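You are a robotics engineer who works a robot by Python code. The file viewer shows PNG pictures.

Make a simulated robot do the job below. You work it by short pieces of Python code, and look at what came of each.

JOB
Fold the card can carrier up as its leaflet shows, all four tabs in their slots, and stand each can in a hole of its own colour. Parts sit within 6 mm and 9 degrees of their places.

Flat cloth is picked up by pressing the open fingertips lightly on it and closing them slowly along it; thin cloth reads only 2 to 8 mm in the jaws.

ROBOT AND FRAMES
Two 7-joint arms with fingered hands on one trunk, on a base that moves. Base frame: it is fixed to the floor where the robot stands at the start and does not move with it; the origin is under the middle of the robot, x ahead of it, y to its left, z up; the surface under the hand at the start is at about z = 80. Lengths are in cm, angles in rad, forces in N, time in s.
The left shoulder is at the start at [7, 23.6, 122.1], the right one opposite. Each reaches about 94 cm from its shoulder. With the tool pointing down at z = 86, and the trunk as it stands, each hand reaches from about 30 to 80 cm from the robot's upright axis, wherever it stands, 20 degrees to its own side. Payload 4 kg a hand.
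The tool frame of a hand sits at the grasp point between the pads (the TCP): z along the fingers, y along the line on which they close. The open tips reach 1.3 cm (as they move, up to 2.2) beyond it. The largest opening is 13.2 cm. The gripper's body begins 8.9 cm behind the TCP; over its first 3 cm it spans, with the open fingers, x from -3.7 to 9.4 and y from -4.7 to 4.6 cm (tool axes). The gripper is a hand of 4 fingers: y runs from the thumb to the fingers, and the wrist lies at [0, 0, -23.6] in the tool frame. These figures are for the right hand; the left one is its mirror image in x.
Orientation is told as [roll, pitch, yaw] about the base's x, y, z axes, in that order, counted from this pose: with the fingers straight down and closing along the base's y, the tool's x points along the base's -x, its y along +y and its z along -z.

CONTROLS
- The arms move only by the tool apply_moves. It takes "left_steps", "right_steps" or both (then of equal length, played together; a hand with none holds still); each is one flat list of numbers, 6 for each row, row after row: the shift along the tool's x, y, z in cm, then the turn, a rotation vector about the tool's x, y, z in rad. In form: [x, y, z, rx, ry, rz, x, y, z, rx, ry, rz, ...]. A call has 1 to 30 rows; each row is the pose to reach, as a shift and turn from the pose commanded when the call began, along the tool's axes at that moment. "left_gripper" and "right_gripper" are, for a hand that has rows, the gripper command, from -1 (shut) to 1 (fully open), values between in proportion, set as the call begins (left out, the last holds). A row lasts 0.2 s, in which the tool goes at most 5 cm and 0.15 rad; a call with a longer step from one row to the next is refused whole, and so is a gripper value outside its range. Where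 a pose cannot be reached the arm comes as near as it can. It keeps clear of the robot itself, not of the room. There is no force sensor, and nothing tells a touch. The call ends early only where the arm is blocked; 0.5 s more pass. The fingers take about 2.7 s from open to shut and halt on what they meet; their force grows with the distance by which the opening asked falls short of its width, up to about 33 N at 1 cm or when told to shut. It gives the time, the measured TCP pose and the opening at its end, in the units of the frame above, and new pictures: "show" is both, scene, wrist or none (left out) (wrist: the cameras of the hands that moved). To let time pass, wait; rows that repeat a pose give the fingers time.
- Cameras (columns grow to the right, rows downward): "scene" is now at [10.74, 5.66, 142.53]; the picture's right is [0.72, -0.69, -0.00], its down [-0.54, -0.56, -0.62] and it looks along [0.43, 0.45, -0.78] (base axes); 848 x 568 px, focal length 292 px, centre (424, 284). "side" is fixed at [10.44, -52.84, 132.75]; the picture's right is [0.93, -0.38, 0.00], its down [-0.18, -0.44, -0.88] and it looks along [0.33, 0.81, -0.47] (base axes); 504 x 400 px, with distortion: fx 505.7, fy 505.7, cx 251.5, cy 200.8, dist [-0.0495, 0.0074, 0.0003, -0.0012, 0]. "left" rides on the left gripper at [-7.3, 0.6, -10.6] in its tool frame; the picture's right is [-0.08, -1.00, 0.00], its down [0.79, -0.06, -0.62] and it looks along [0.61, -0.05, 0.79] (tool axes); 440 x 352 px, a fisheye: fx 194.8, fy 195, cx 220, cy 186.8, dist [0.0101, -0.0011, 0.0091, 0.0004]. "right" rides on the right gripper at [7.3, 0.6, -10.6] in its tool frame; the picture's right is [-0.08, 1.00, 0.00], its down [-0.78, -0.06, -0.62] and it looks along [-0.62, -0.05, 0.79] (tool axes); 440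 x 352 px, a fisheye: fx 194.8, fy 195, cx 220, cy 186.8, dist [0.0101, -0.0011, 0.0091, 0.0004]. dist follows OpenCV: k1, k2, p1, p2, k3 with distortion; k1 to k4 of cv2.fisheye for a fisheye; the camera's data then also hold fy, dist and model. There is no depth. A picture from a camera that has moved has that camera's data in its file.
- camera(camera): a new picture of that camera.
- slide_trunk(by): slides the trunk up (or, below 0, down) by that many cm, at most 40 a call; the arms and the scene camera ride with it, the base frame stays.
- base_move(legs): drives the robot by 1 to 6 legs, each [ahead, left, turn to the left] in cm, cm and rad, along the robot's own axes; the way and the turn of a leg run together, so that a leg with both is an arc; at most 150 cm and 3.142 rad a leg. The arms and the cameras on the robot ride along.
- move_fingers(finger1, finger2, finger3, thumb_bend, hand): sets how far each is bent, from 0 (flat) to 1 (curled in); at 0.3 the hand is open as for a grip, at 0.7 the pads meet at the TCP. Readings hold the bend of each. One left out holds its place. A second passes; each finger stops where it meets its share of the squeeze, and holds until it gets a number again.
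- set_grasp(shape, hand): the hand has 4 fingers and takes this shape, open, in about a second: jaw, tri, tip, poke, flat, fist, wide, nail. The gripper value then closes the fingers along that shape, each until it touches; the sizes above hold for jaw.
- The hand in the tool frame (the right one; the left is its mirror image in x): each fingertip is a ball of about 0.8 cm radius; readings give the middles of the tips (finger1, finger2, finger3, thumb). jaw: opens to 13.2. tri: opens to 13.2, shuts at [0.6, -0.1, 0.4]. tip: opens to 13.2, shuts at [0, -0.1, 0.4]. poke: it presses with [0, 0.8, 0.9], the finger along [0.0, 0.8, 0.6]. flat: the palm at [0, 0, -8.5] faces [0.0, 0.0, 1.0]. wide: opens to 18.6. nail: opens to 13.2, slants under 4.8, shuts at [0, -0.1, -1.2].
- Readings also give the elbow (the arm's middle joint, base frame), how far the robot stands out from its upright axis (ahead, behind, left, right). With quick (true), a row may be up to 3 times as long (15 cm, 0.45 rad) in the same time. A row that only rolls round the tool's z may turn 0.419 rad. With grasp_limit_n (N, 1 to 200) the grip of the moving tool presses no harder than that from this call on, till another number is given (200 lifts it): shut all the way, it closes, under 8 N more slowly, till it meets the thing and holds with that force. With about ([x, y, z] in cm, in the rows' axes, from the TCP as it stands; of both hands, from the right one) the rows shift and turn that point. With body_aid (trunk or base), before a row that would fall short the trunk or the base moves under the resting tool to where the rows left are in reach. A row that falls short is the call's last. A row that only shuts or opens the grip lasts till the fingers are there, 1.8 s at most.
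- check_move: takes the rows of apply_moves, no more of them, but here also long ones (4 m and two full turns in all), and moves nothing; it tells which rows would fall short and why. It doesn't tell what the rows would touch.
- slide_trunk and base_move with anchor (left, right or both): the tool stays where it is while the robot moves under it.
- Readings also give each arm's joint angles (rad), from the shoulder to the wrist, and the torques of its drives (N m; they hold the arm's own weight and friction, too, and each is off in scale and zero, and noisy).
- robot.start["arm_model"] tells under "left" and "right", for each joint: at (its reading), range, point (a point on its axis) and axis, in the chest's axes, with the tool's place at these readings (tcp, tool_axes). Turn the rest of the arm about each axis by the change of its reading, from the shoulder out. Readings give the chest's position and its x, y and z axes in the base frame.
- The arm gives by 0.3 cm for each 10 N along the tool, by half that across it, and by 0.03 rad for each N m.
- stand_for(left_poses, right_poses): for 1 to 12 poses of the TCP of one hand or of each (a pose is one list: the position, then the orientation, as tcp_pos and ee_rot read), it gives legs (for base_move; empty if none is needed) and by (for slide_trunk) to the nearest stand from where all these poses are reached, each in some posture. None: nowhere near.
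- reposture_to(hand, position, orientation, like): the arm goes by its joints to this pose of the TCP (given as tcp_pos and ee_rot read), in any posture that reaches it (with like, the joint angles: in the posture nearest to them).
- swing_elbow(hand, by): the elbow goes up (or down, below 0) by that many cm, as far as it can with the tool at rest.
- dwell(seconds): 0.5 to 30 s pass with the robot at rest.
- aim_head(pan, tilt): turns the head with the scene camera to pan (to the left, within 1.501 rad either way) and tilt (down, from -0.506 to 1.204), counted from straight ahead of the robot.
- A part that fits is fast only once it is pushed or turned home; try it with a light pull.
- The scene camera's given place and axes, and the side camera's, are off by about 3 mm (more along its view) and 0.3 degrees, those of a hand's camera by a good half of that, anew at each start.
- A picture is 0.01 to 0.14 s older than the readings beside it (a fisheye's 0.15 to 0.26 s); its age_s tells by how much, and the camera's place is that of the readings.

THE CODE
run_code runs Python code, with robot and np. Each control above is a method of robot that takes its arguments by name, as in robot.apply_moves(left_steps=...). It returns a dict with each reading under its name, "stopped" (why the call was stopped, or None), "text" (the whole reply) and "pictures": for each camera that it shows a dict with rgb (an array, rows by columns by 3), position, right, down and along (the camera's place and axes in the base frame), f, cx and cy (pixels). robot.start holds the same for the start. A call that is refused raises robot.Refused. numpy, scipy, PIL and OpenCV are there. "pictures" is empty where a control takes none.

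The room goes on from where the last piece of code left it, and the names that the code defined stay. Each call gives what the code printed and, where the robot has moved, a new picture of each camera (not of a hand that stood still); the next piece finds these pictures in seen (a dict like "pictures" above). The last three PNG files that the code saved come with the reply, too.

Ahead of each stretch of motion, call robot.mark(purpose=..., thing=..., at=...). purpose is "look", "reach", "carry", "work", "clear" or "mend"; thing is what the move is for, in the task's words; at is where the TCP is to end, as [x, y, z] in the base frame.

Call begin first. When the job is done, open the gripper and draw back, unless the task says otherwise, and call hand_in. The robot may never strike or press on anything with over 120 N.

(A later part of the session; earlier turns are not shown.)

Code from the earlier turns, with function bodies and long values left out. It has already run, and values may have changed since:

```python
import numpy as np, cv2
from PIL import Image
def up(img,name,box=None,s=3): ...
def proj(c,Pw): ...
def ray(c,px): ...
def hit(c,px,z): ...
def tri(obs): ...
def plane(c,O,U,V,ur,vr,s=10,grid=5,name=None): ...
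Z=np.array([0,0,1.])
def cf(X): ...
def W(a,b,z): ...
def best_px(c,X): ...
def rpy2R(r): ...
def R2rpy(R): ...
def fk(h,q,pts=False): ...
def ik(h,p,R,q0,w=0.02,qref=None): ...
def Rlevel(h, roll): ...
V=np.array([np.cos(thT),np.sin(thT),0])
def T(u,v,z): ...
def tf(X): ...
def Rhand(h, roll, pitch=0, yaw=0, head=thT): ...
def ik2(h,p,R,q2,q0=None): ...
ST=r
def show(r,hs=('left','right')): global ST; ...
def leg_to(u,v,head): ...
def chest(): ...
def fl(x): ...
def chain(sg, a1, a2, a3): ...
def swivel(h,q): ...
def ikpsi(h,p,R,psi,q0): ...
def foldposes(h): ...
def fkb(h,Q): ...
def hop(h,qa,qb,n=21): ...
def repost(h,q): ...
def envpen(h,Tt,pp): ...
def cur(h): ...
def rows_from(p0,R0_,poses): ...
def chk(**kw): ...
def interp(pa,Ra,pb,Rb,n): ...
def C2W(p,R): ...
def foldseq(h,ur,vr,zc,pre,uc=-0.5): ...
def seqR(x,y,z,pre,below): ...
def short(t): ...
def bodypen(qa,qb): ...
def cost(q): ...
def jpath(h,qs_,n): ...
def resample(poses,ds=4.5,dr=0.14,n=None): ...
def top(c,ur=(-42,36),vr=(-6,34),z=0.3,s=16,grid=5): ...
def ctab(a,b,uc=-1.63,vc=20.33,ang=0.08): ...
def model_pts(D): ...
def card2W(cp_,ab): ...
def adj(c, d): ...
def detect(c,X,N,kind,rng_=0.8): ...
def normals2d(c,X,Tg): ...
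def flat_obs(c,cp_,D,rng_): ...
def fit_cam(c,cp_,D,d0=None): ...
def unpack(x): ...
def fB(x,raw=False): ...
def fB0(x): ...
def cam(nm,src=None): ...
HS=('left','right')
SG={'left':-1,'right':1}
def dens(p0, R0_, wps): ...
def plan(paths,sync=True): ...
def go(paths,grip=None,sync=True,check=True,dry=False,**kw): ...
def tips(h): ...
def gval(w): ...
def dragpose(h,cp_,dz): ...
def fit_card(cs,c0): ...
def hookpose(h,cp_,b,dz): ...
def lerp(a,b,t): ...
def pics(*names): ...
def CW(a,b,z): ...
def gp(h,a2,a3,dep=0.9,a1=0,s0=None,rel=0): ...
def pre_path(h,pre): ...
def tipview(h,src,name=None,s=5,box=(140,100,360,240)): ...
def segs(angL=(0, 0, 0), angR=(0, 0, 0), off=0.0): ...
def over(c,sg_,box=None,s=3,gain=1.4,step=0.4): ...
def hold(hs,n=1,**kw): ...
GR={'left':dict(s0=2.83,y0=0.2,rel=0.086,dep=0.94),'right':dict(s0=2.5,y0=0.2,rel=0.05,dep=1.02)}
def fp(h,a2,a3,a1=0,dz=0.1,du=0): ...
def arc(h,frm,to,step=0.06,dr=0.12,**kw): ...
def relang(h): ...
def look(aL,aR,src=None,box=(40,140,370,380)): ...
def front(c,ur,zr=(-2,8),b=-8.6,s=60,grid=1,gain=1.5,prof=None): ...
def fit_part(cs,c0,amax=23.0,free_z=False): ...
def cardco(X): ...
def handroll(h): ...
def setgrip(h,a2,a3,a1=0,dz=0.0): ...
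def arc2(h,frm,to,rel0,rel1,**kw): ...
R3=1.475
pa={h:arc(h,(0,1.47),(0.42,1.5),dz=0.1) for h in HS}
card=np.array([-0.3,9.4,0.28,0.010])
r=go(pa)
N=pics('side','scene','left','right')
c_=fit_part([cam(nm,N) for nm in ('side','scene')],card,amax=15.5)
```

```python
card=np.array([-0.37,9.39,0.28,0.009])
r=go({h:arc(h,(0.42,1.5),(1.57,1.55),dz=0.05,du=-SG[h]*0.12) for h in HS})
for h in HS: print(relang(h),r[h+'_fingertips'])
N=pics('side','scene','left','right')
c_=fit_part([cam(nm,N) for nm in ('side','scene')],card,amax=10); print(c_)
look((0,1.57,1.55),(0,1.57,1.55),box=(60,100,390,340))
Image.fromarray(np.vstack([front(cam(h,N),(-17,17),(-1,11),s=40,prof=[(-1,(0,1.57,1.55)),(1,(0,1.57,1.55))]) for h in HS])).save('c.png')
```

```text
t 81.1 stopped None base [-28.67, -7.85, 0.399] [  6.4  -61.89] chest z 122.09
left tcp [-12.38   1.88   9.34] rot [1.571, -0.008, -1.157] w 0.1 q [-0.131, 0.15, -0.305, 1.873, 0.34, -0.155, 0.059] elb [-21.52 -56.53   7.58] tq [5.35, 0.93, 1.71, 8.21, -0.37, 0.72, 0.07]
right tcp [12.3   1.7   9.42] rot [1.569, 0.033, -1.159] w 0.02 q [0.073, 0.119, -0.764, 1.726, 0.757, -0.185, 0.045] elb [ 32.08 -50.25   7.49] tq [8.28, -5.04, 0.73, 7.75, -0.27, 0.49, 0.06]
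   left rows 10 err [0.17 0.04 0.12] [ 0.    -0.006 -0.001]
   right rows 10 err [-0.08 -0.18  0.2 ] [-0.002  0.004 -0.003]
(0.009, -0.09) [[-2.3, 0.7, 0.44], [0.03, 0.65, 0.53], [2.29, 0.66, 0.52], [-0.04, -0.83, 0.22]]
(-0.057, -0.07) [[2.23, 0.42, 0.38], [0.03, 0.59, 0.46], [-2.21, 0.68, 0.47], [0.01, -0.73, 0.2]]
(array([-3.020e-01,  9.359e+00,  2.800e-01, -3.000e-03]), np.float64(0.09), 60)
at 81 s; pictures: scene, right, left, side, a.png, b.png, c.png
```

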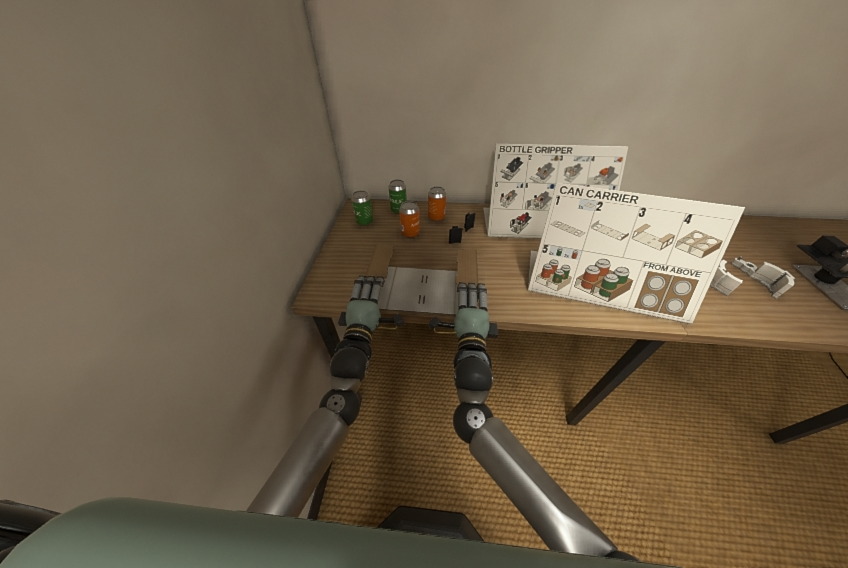

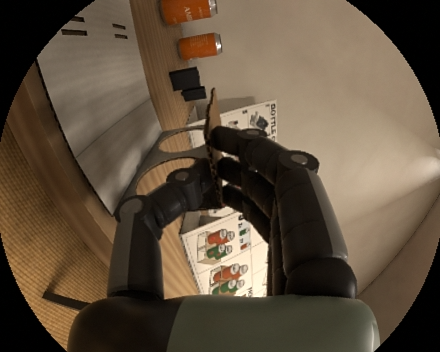

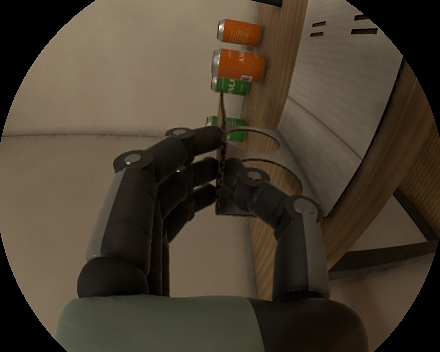

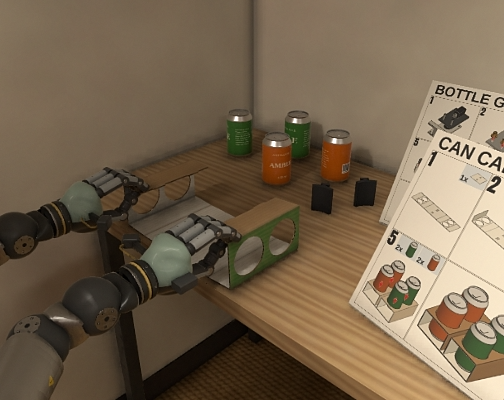

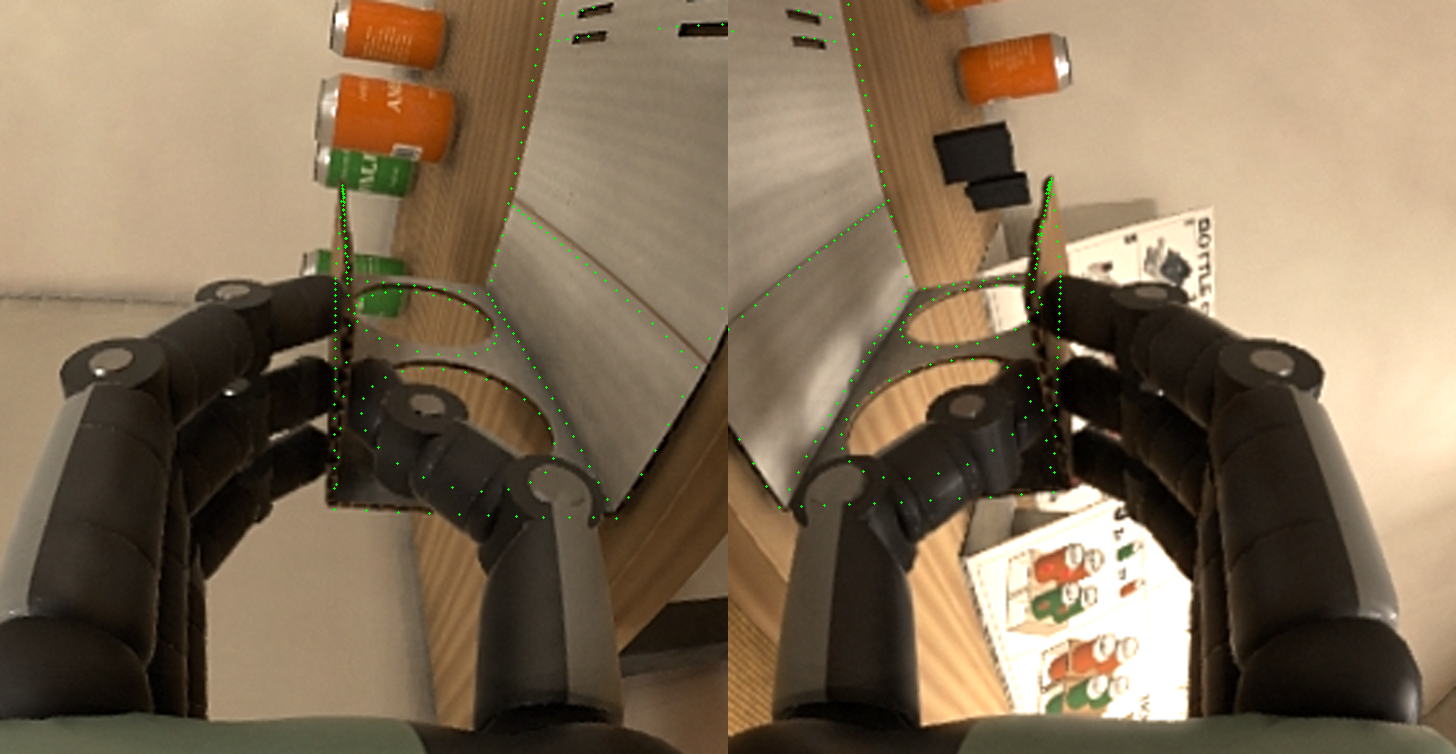

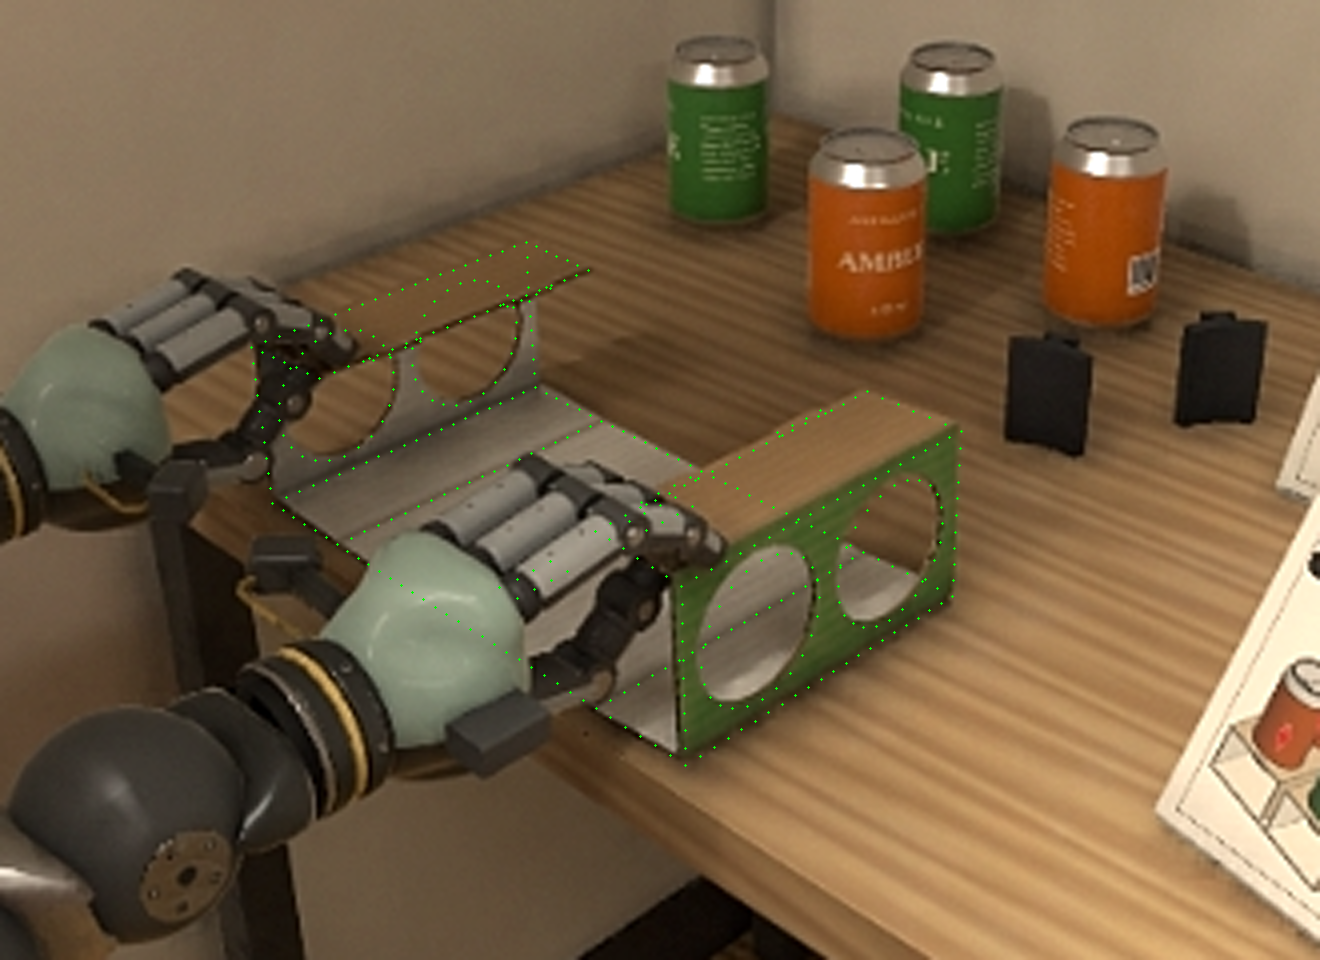

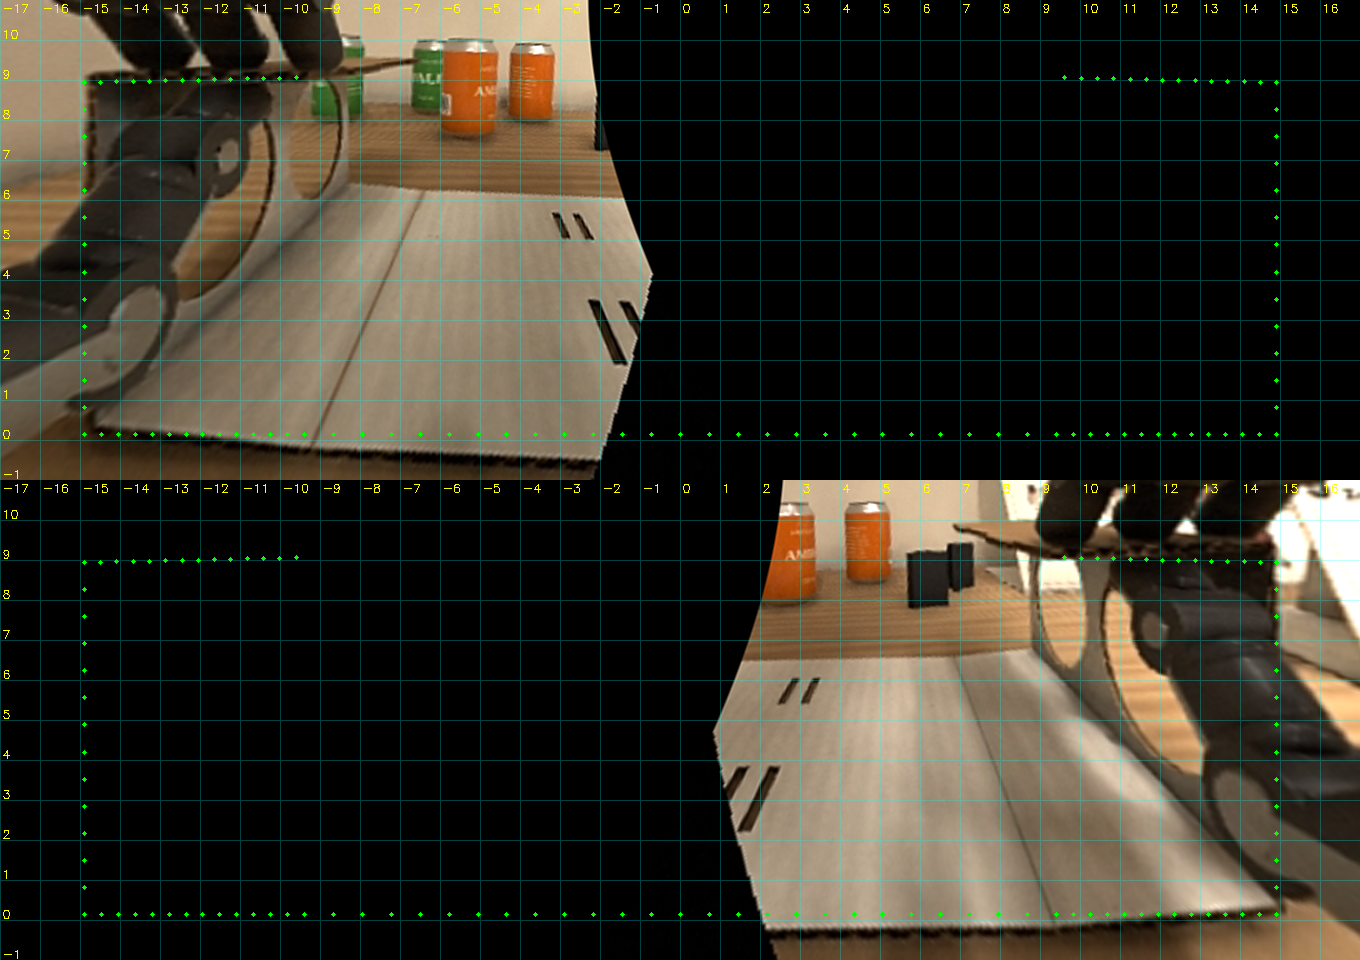

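```python
card=np.array([-0.32,9.36,0.28,0.002])
robot.mark(purpose="clear",thing="the left end flap of the card can carrier",at=fl(cur('left')[0]-4.5*V))
r=hold(('left',),1,left_gripper=gval(5.0))
p,R=cur('left')
r=go({'left':[(p-4.5*V+0.5*Z,R,2.0)]})
N=pics('side','scene','left','right')
c_=fit_part([cam(nm,N) for nm in ('side','scene')],card,amax=10); print(c_)
for nm in HS: print(nm,fit_part([cam(nm,N)],c_[0],amax=10))
look((0.03,1.05,1.48),(0.05,1.52,1.6),box=(60,100,390,340))
Image.fromarray(np.vstack([front(cam(h,N),(-22,17),(-1,12),s=36,prof=[(-1,(0.03,1.05,1.48)),(1,(0.05,1.52,1.6))]) for h in HS])).save('c.png')
```

```text
t 82.9 stopped None base [-28.67, -7.85, 0.399] [  6.4  -61.89] chest z 122.09
left tcp [-12.42   1.9    9.35] rot [1.569, -0.013, -1.159] w 5.0 q [-0.131, 0.15, -0.305, 1.876, 0.339, -0.161, 0.065] elb [-21.52 -56.53   7.58] tq [6.31, 0.73, 2.16, 8.78, 0.09, 1.17, 0.02]
t 84.0 stopped None base [-28.67, -7.85, 0.399] [  6.4  -61.89] chest z 122.09
left tcp [-12.39  -2.6    9.78] rot [1.569, -0.013, -1.159] w 4.97 q [-0.257, 0.169, -0.316, 2.002, 0.367, -0.152, 0.035] elb [-21.93 -60.8    8.23] tq [4.55, 0.69, 1.81, 8.59, 0.0, 1.24, 0.01]
   left rows 3 err [ 0.03  0.   -0.07] [-0.  0.  0.]
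(array([ 0.602,  9.362,  0.28 , -0.   ]), np.float64(0.15), 39)
left (array([ 1.087e+00,  8.838e+00,  2.800e-01, -5.000e-03]), np.float64(0.21), 14)
right (array([ 0.474,  9.501,  0.28 , -0.019]), np.float64(0.19), 13)
at 84 s; pictures: scene, left, side, a.png, b.png, c.png
```

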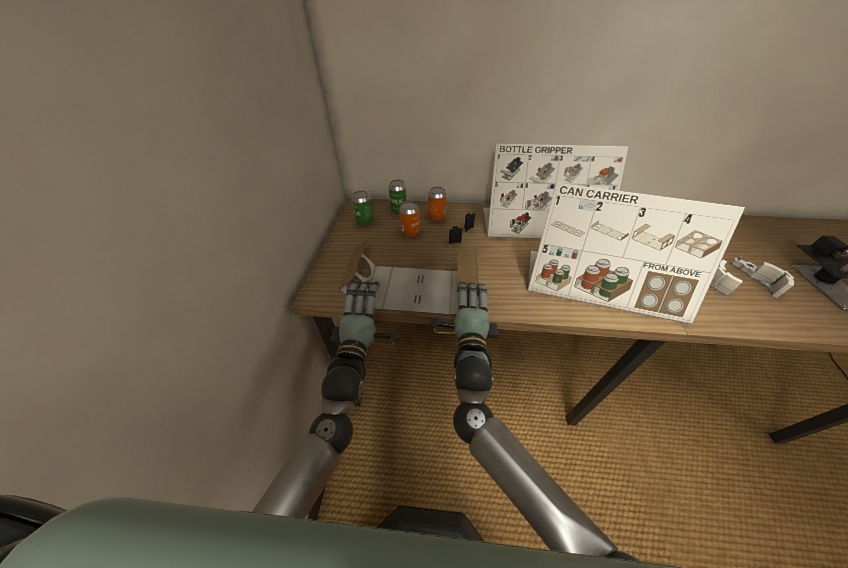

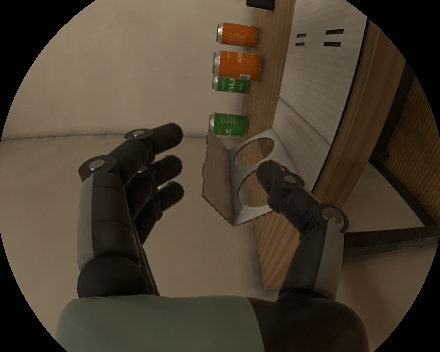

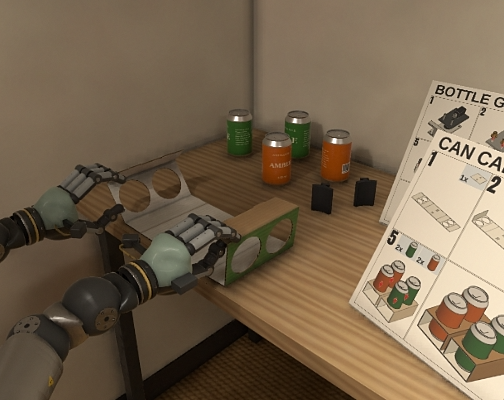

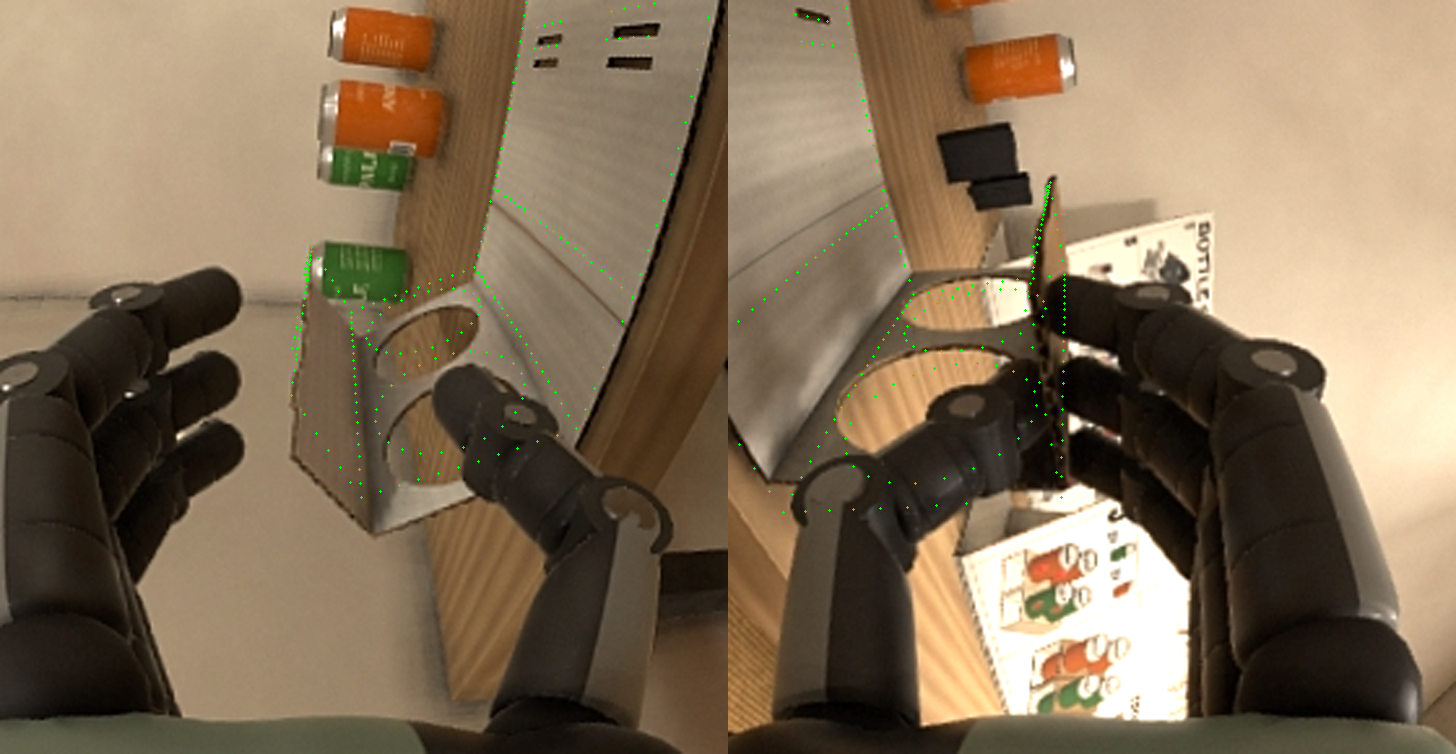

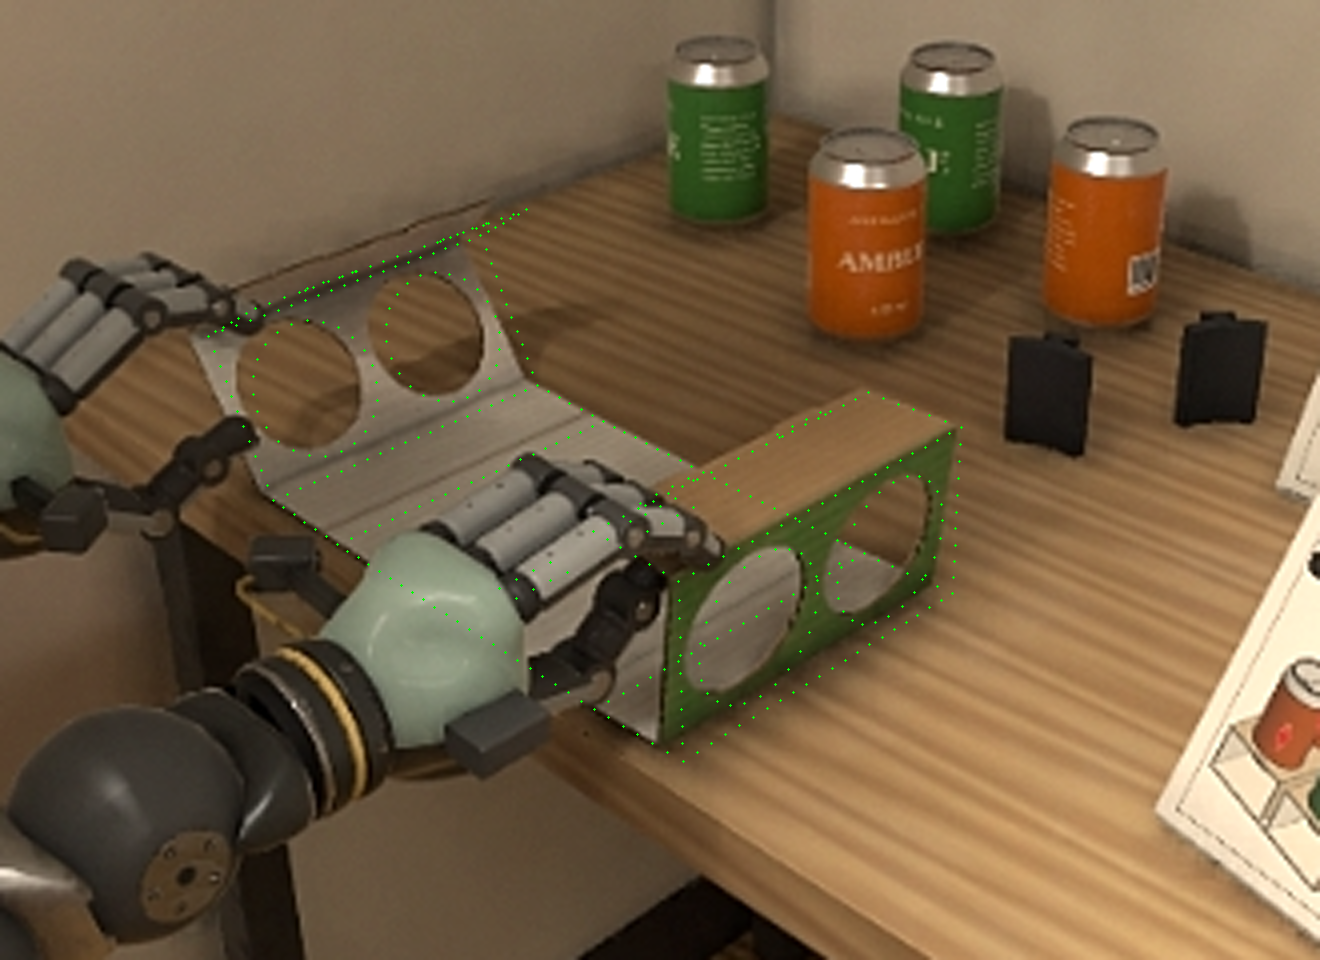

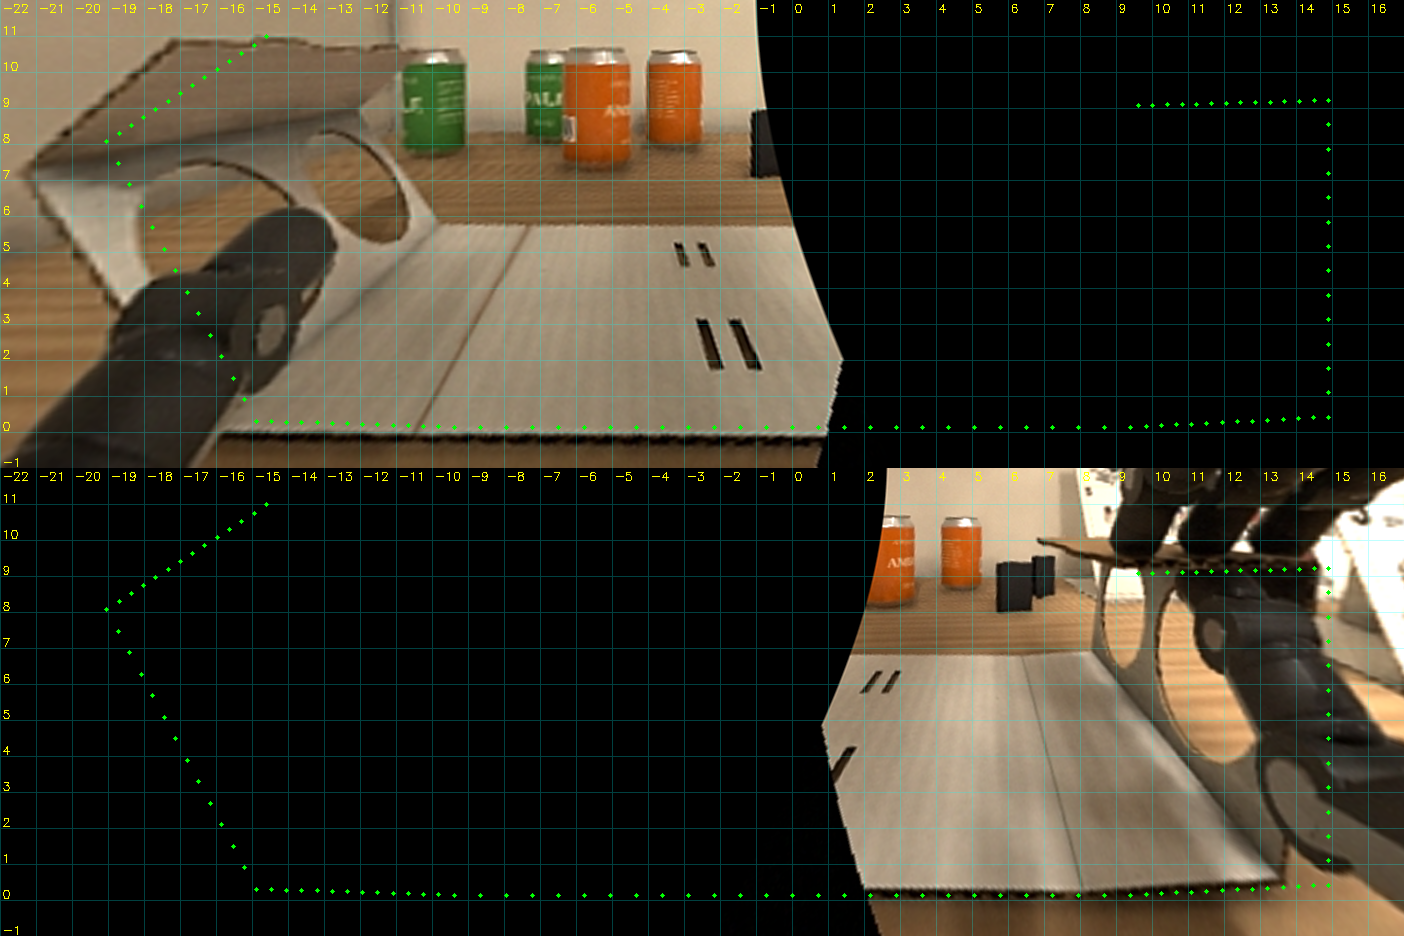

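```python
card=np.array([-1.6,9.33,0.28,0.015])
c_=fit_part([cam(nm,N) for nm in ('side','scene')],card,amax=10); print(c_)
for nm in HS: print(nm,fit_part([cam(nm,N)],c_[0],amax=10))
card=c_[0].copy()
def presspose(h,a,b,z,roll=np.pi/2,pitch=0.85,yaw=0.4,ty=0.8):
    R=Rhand(h,roll,pitch,SG[h]*yaw); return CW(a,b,z+0.8)-R@np.array([-SG[h]*2.3,ty,0.5]),R
hp=lambda z: presspose('left',-6.0,3.5,z)
path=[(CW(-10.5,-10.5,13.0),Rhand('left',2.7,0.15,-0.05),3.0),(CW(-7.0,-3.0,11.5),Rhand('left',1.9,0.65,-0.3),3.0),hp(3.5)+(2.5,),hp(1.2)+(1.2,)]
robot.mark(purpose="reach",thing="the base of the card can carrier (to hold it down)",at=fl(hp(0.3)[0]))
r=go({'left':path},grip={'left':gval(0.3)})
print(cardco(tips('left')).round(2).tolist())
N=pics('side','scene','left','right')
c_=fit_part([cam(nm,N) for nm in ('side','scene')],card,amax=10); print(c_)
print(fit_part([cam('left',N)],c_[0],amax=10),fit_part([cam('left',N)],c_[0],amax=10,free_z=True))
Image.fromarray(over(cam('left',N),segs((0.03,0.92,1.46),(0.05,1.38,1.75),.15),None,3,1.4,0.8)).save('a.png')
```

```text
(array([-1.524e+00,  9.332e+00,  2.800e-01, -5.000e-03]), np.float64(0.12), 69)
left (array([-1.214e+00,  8.873e+00,  2.800e-01, -4.000e-03]), np.float64(0.13), 26)
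right (array([-1.599e+00,  9.440e+00,  2.800e-01, -6.000e-03]), np.float64(0.18), 21)
t 88.1 stopped None base [-28.67, -7.85, 0.399] [  6.4  -61.89] chest z 122.16
left tcp [-6.56 13.73  3.9 ] rot [0.006, -0.716, 0.006] w 0.33 q [0.504, -0.15, 0.134, 1.398, -0.374, -1.222, 1.459] elb [-12.15 -35.06  13.57] tq [16.46, -1.24, -0.61, 8.19, -0.07, 0.81, -0.05]
   left rows 16 err [-0.33 -0.11  0.01] [-0.003  0.006  0.004]
[[-5.09, 6.59, 5.07], [-5.79, 5.05, 3.47], [-6.4, 3.45, 1.94], [-3.97, 4.24, 3.66]]
(array([-1.816e+00,  9.352e+00,  2.800e-01, -2.000e-03]), np.float64(0.12), 58)
(array([-1.768e+00,  9.299e+00,  2.800e-01, -1.000e-03]), np.float64(0.13), 24) (array([-1.642e+00,  9.328e+00,  1.460e-01, -3.000e-03]), np.float64(0.12), 24)
at 88 s; pictures: scene, left, side, a.png
```

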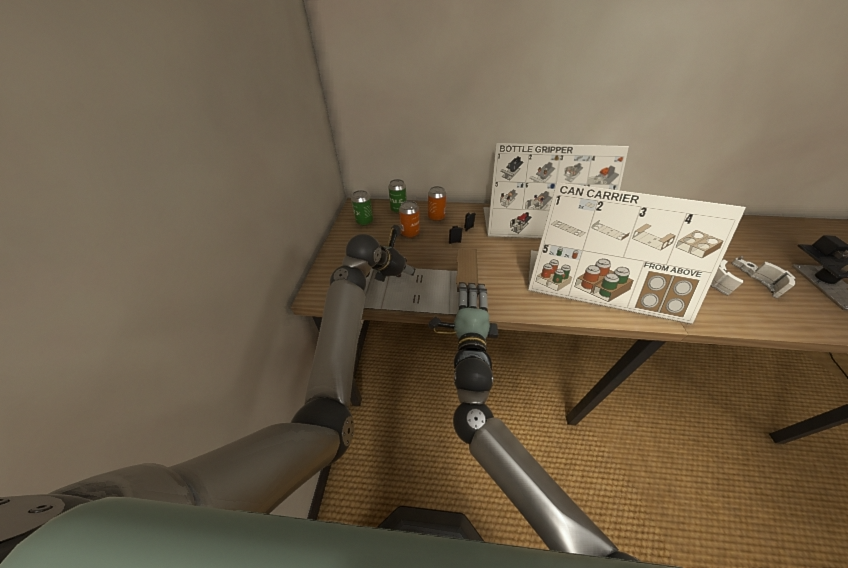

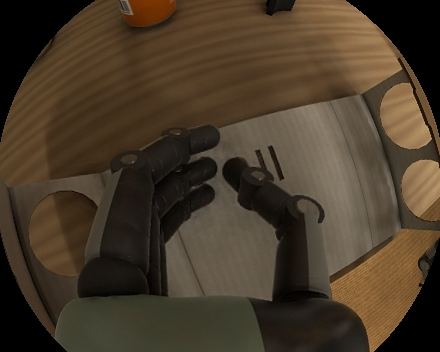

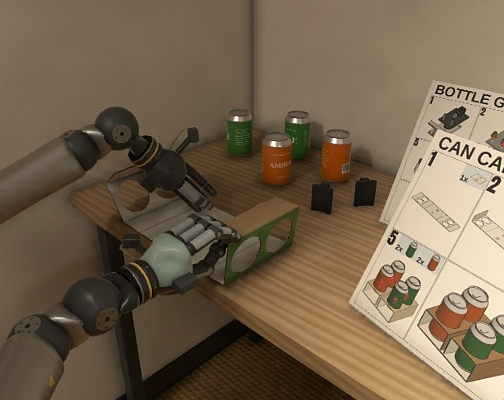

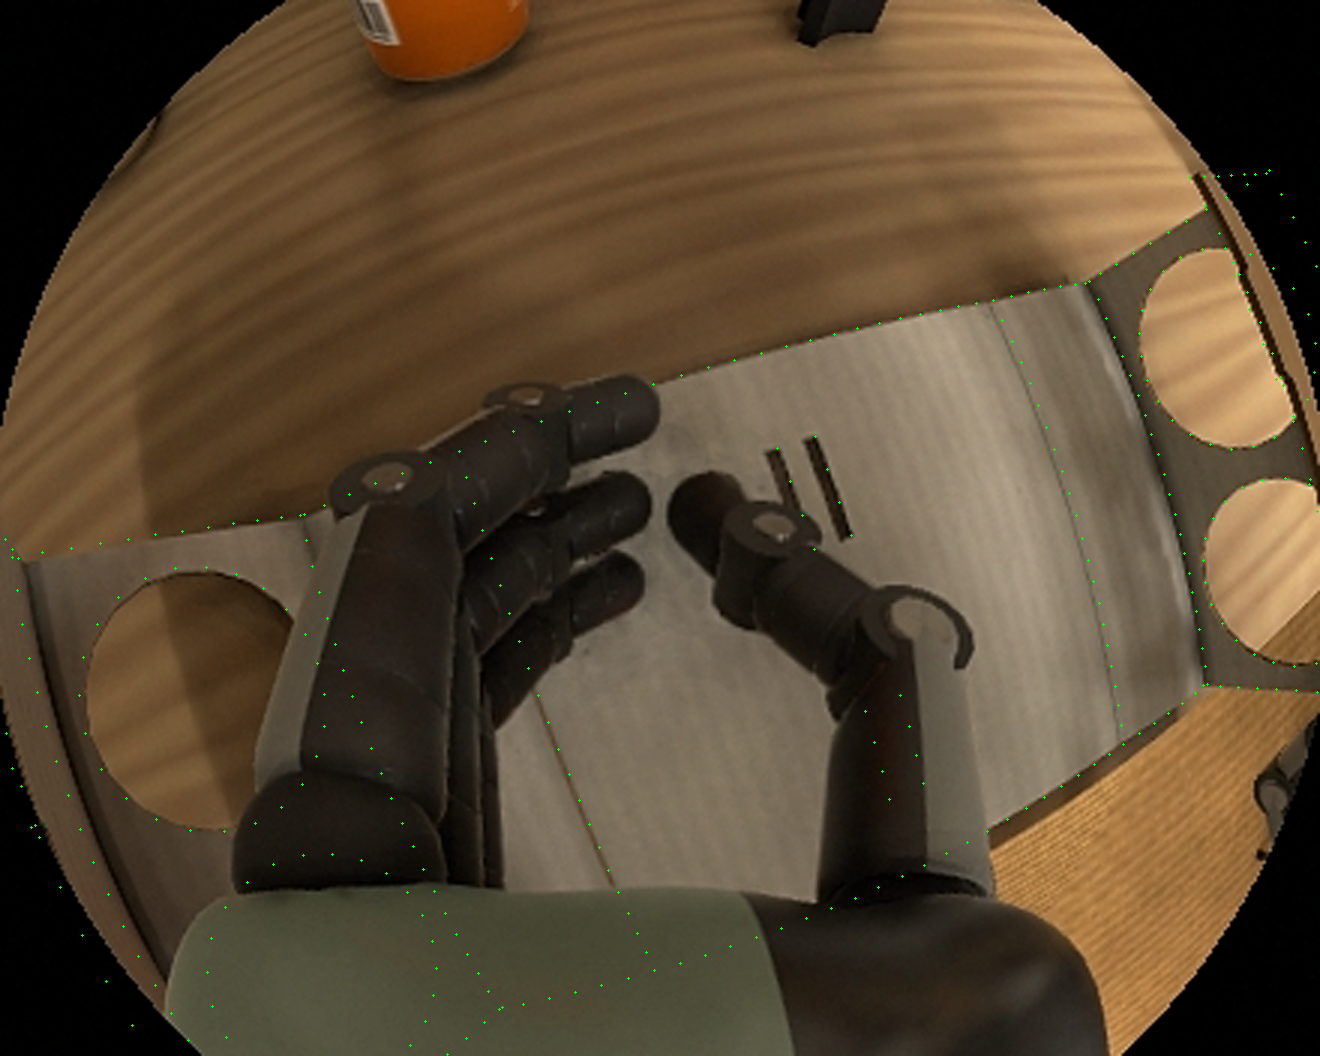

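```python
card=np.array([-1.8,9.35,0.28,-0.001])
robot.mark(purpose="work",thing="the base of the card can carrier (holding it down)",at=fl(hp(0.0)[0]))
r=go({'left':[hp(0.05)+(0.5,)]})
print(cardco(tips('left')).round(2).tolist(),r['left_fingertips'])
N=pics('side','scene','left')
c_=fit_part([cam(nm,N) for nm in ('side','scene')],card,amax=10); print(c_,fit_part([cam('left',N)],c_[0],amax=10))
card=c_[0].copy(); card[3]=np.clip(card[3],-0.004,0.004)
GR['right'].update(y0=0.12,rel=-0.03,dep=float(cardco(cur('right')[0])[1]+8.47),s0=2.11); print(GR['right'])
def s4(h,frm,to,**kw):
    frm,to=np.array(frm,float),np.array(to,float); n=max(1,int(np.ceil(np.abs(to-frm).sum()/0.06)))
    return [fp(h,a[1],a[2],a1=a[0],**kw)+(1.3,0.11) for a in (frm+(to-frm)*t for t in np.linspace(0,1,n+1)[1:])]
robot.mark(purpose="work",thing="the right outer wall of the card can carrier (leaflet step 4)",at=fl(fp('right',1.571,1.571,a1=1.571,dz=0)[0]))
r=go({'right':s4('right',(0.05,1.36,1.74),(0.5,1.5,1.6),dz=0)+s4('right',(0.5,1.5,1.6),(1.43,1.571,1.571),dz=0)})
if r:
    print(relang('right'),r['right_fingertips'],cardco(tips('right')).round(2).tolist())
    N=pics('side','scene','left','right')
    sg_=segs((0.03,0.92,1.46),(1.43,1.571,1.571))
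    Image.fromarray(over(cam('left',N),sg_,(200,60,440,300),5,1.6,0.5)).save('a.png')
    Image.fromarray(over(cam('side',N),sg_,(90,140,320,320),5,1.2,0.8)).save('b.png')
    Image.fromarray(over(cam('scene',N),sg_,(360,230,490,340),9,1.3,0.8)).save('c.png')
```

```text
t 89.2 stopped None base [-28.67, -7.85, 0.399] [  6.4  -61.89] chest z 122.03
left tcp [-6.34 14.04  3.12] rot [0.005, -0.725, -0.003] w 0.4 q [0.503, -0.148, 0.136, 1.372, -0.374, -1.187, 1.447] elb [-12.41 -35.64  13.46] tq [13.36, -1.59, -1.1, 5.19, -0.28, 0.03, 0.11]
   left rows 3 err [0.18 0.21 0.38] [ 0.005  0.002 -0.006]
[[-4.55, 6.9, 4.3], [-5.27, 5.36, 2.69], [-6.0, 3.7, 1.29], [-3.45, 4.54, 2.88]] [[-2.3, 0.88, 0.46], [0.03, 0.93, 0.55], [2.32, 0.95, 0.39], [-0.06, -1.06, 0.37]]
(array([-1.805e+00,  9.337e+00,  2.800e-01, -3.000e-03]), np.float64(0.11), 55) (array([-1.718e+00,  9.310e+00,  2.800e-01, -9.000e-03]), np.float64(0.27), 25)
{'s0': 2.11, 'y0': 0.12, 'rel': -0.03, 'dep': 0.9255890776419227}
t 92.4 stopped None base [-28.67, -7.85, 0.399] [  6.4  -61.89] chest z 122.07
right tcp [-0.98  1.71  4.58] rot [1.568, -1.404, -1.159] w 0.02 q [0.356, -0.093, -1.206, 1.194, 1.129, -0.208, -1.136] elb [ 23.62 -42.33  10.65] tq [11.39, -10.97, 1.91, 7.19, 0.27, 0.79, 0.01]
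   right rows 14 err [-0.2  -0.08 -0.18] [-0.    -0.004  0.006]
(-0.022, -0.13) [[2.35, 0.55, 0.43], [0.03, 0.59, 0.46], [-2.26, 0.65, 0.48], [0.08, -0.85, 0.31]] [[-0.09, -7.2, 2.35], [0.26, -7.17, 4.65], [0.58, -7.14, 6.92], [1.67, -7.3, 4.36]]
at 92 s; pictures: scene, right, left, side, a.png, b.png, c.png
```

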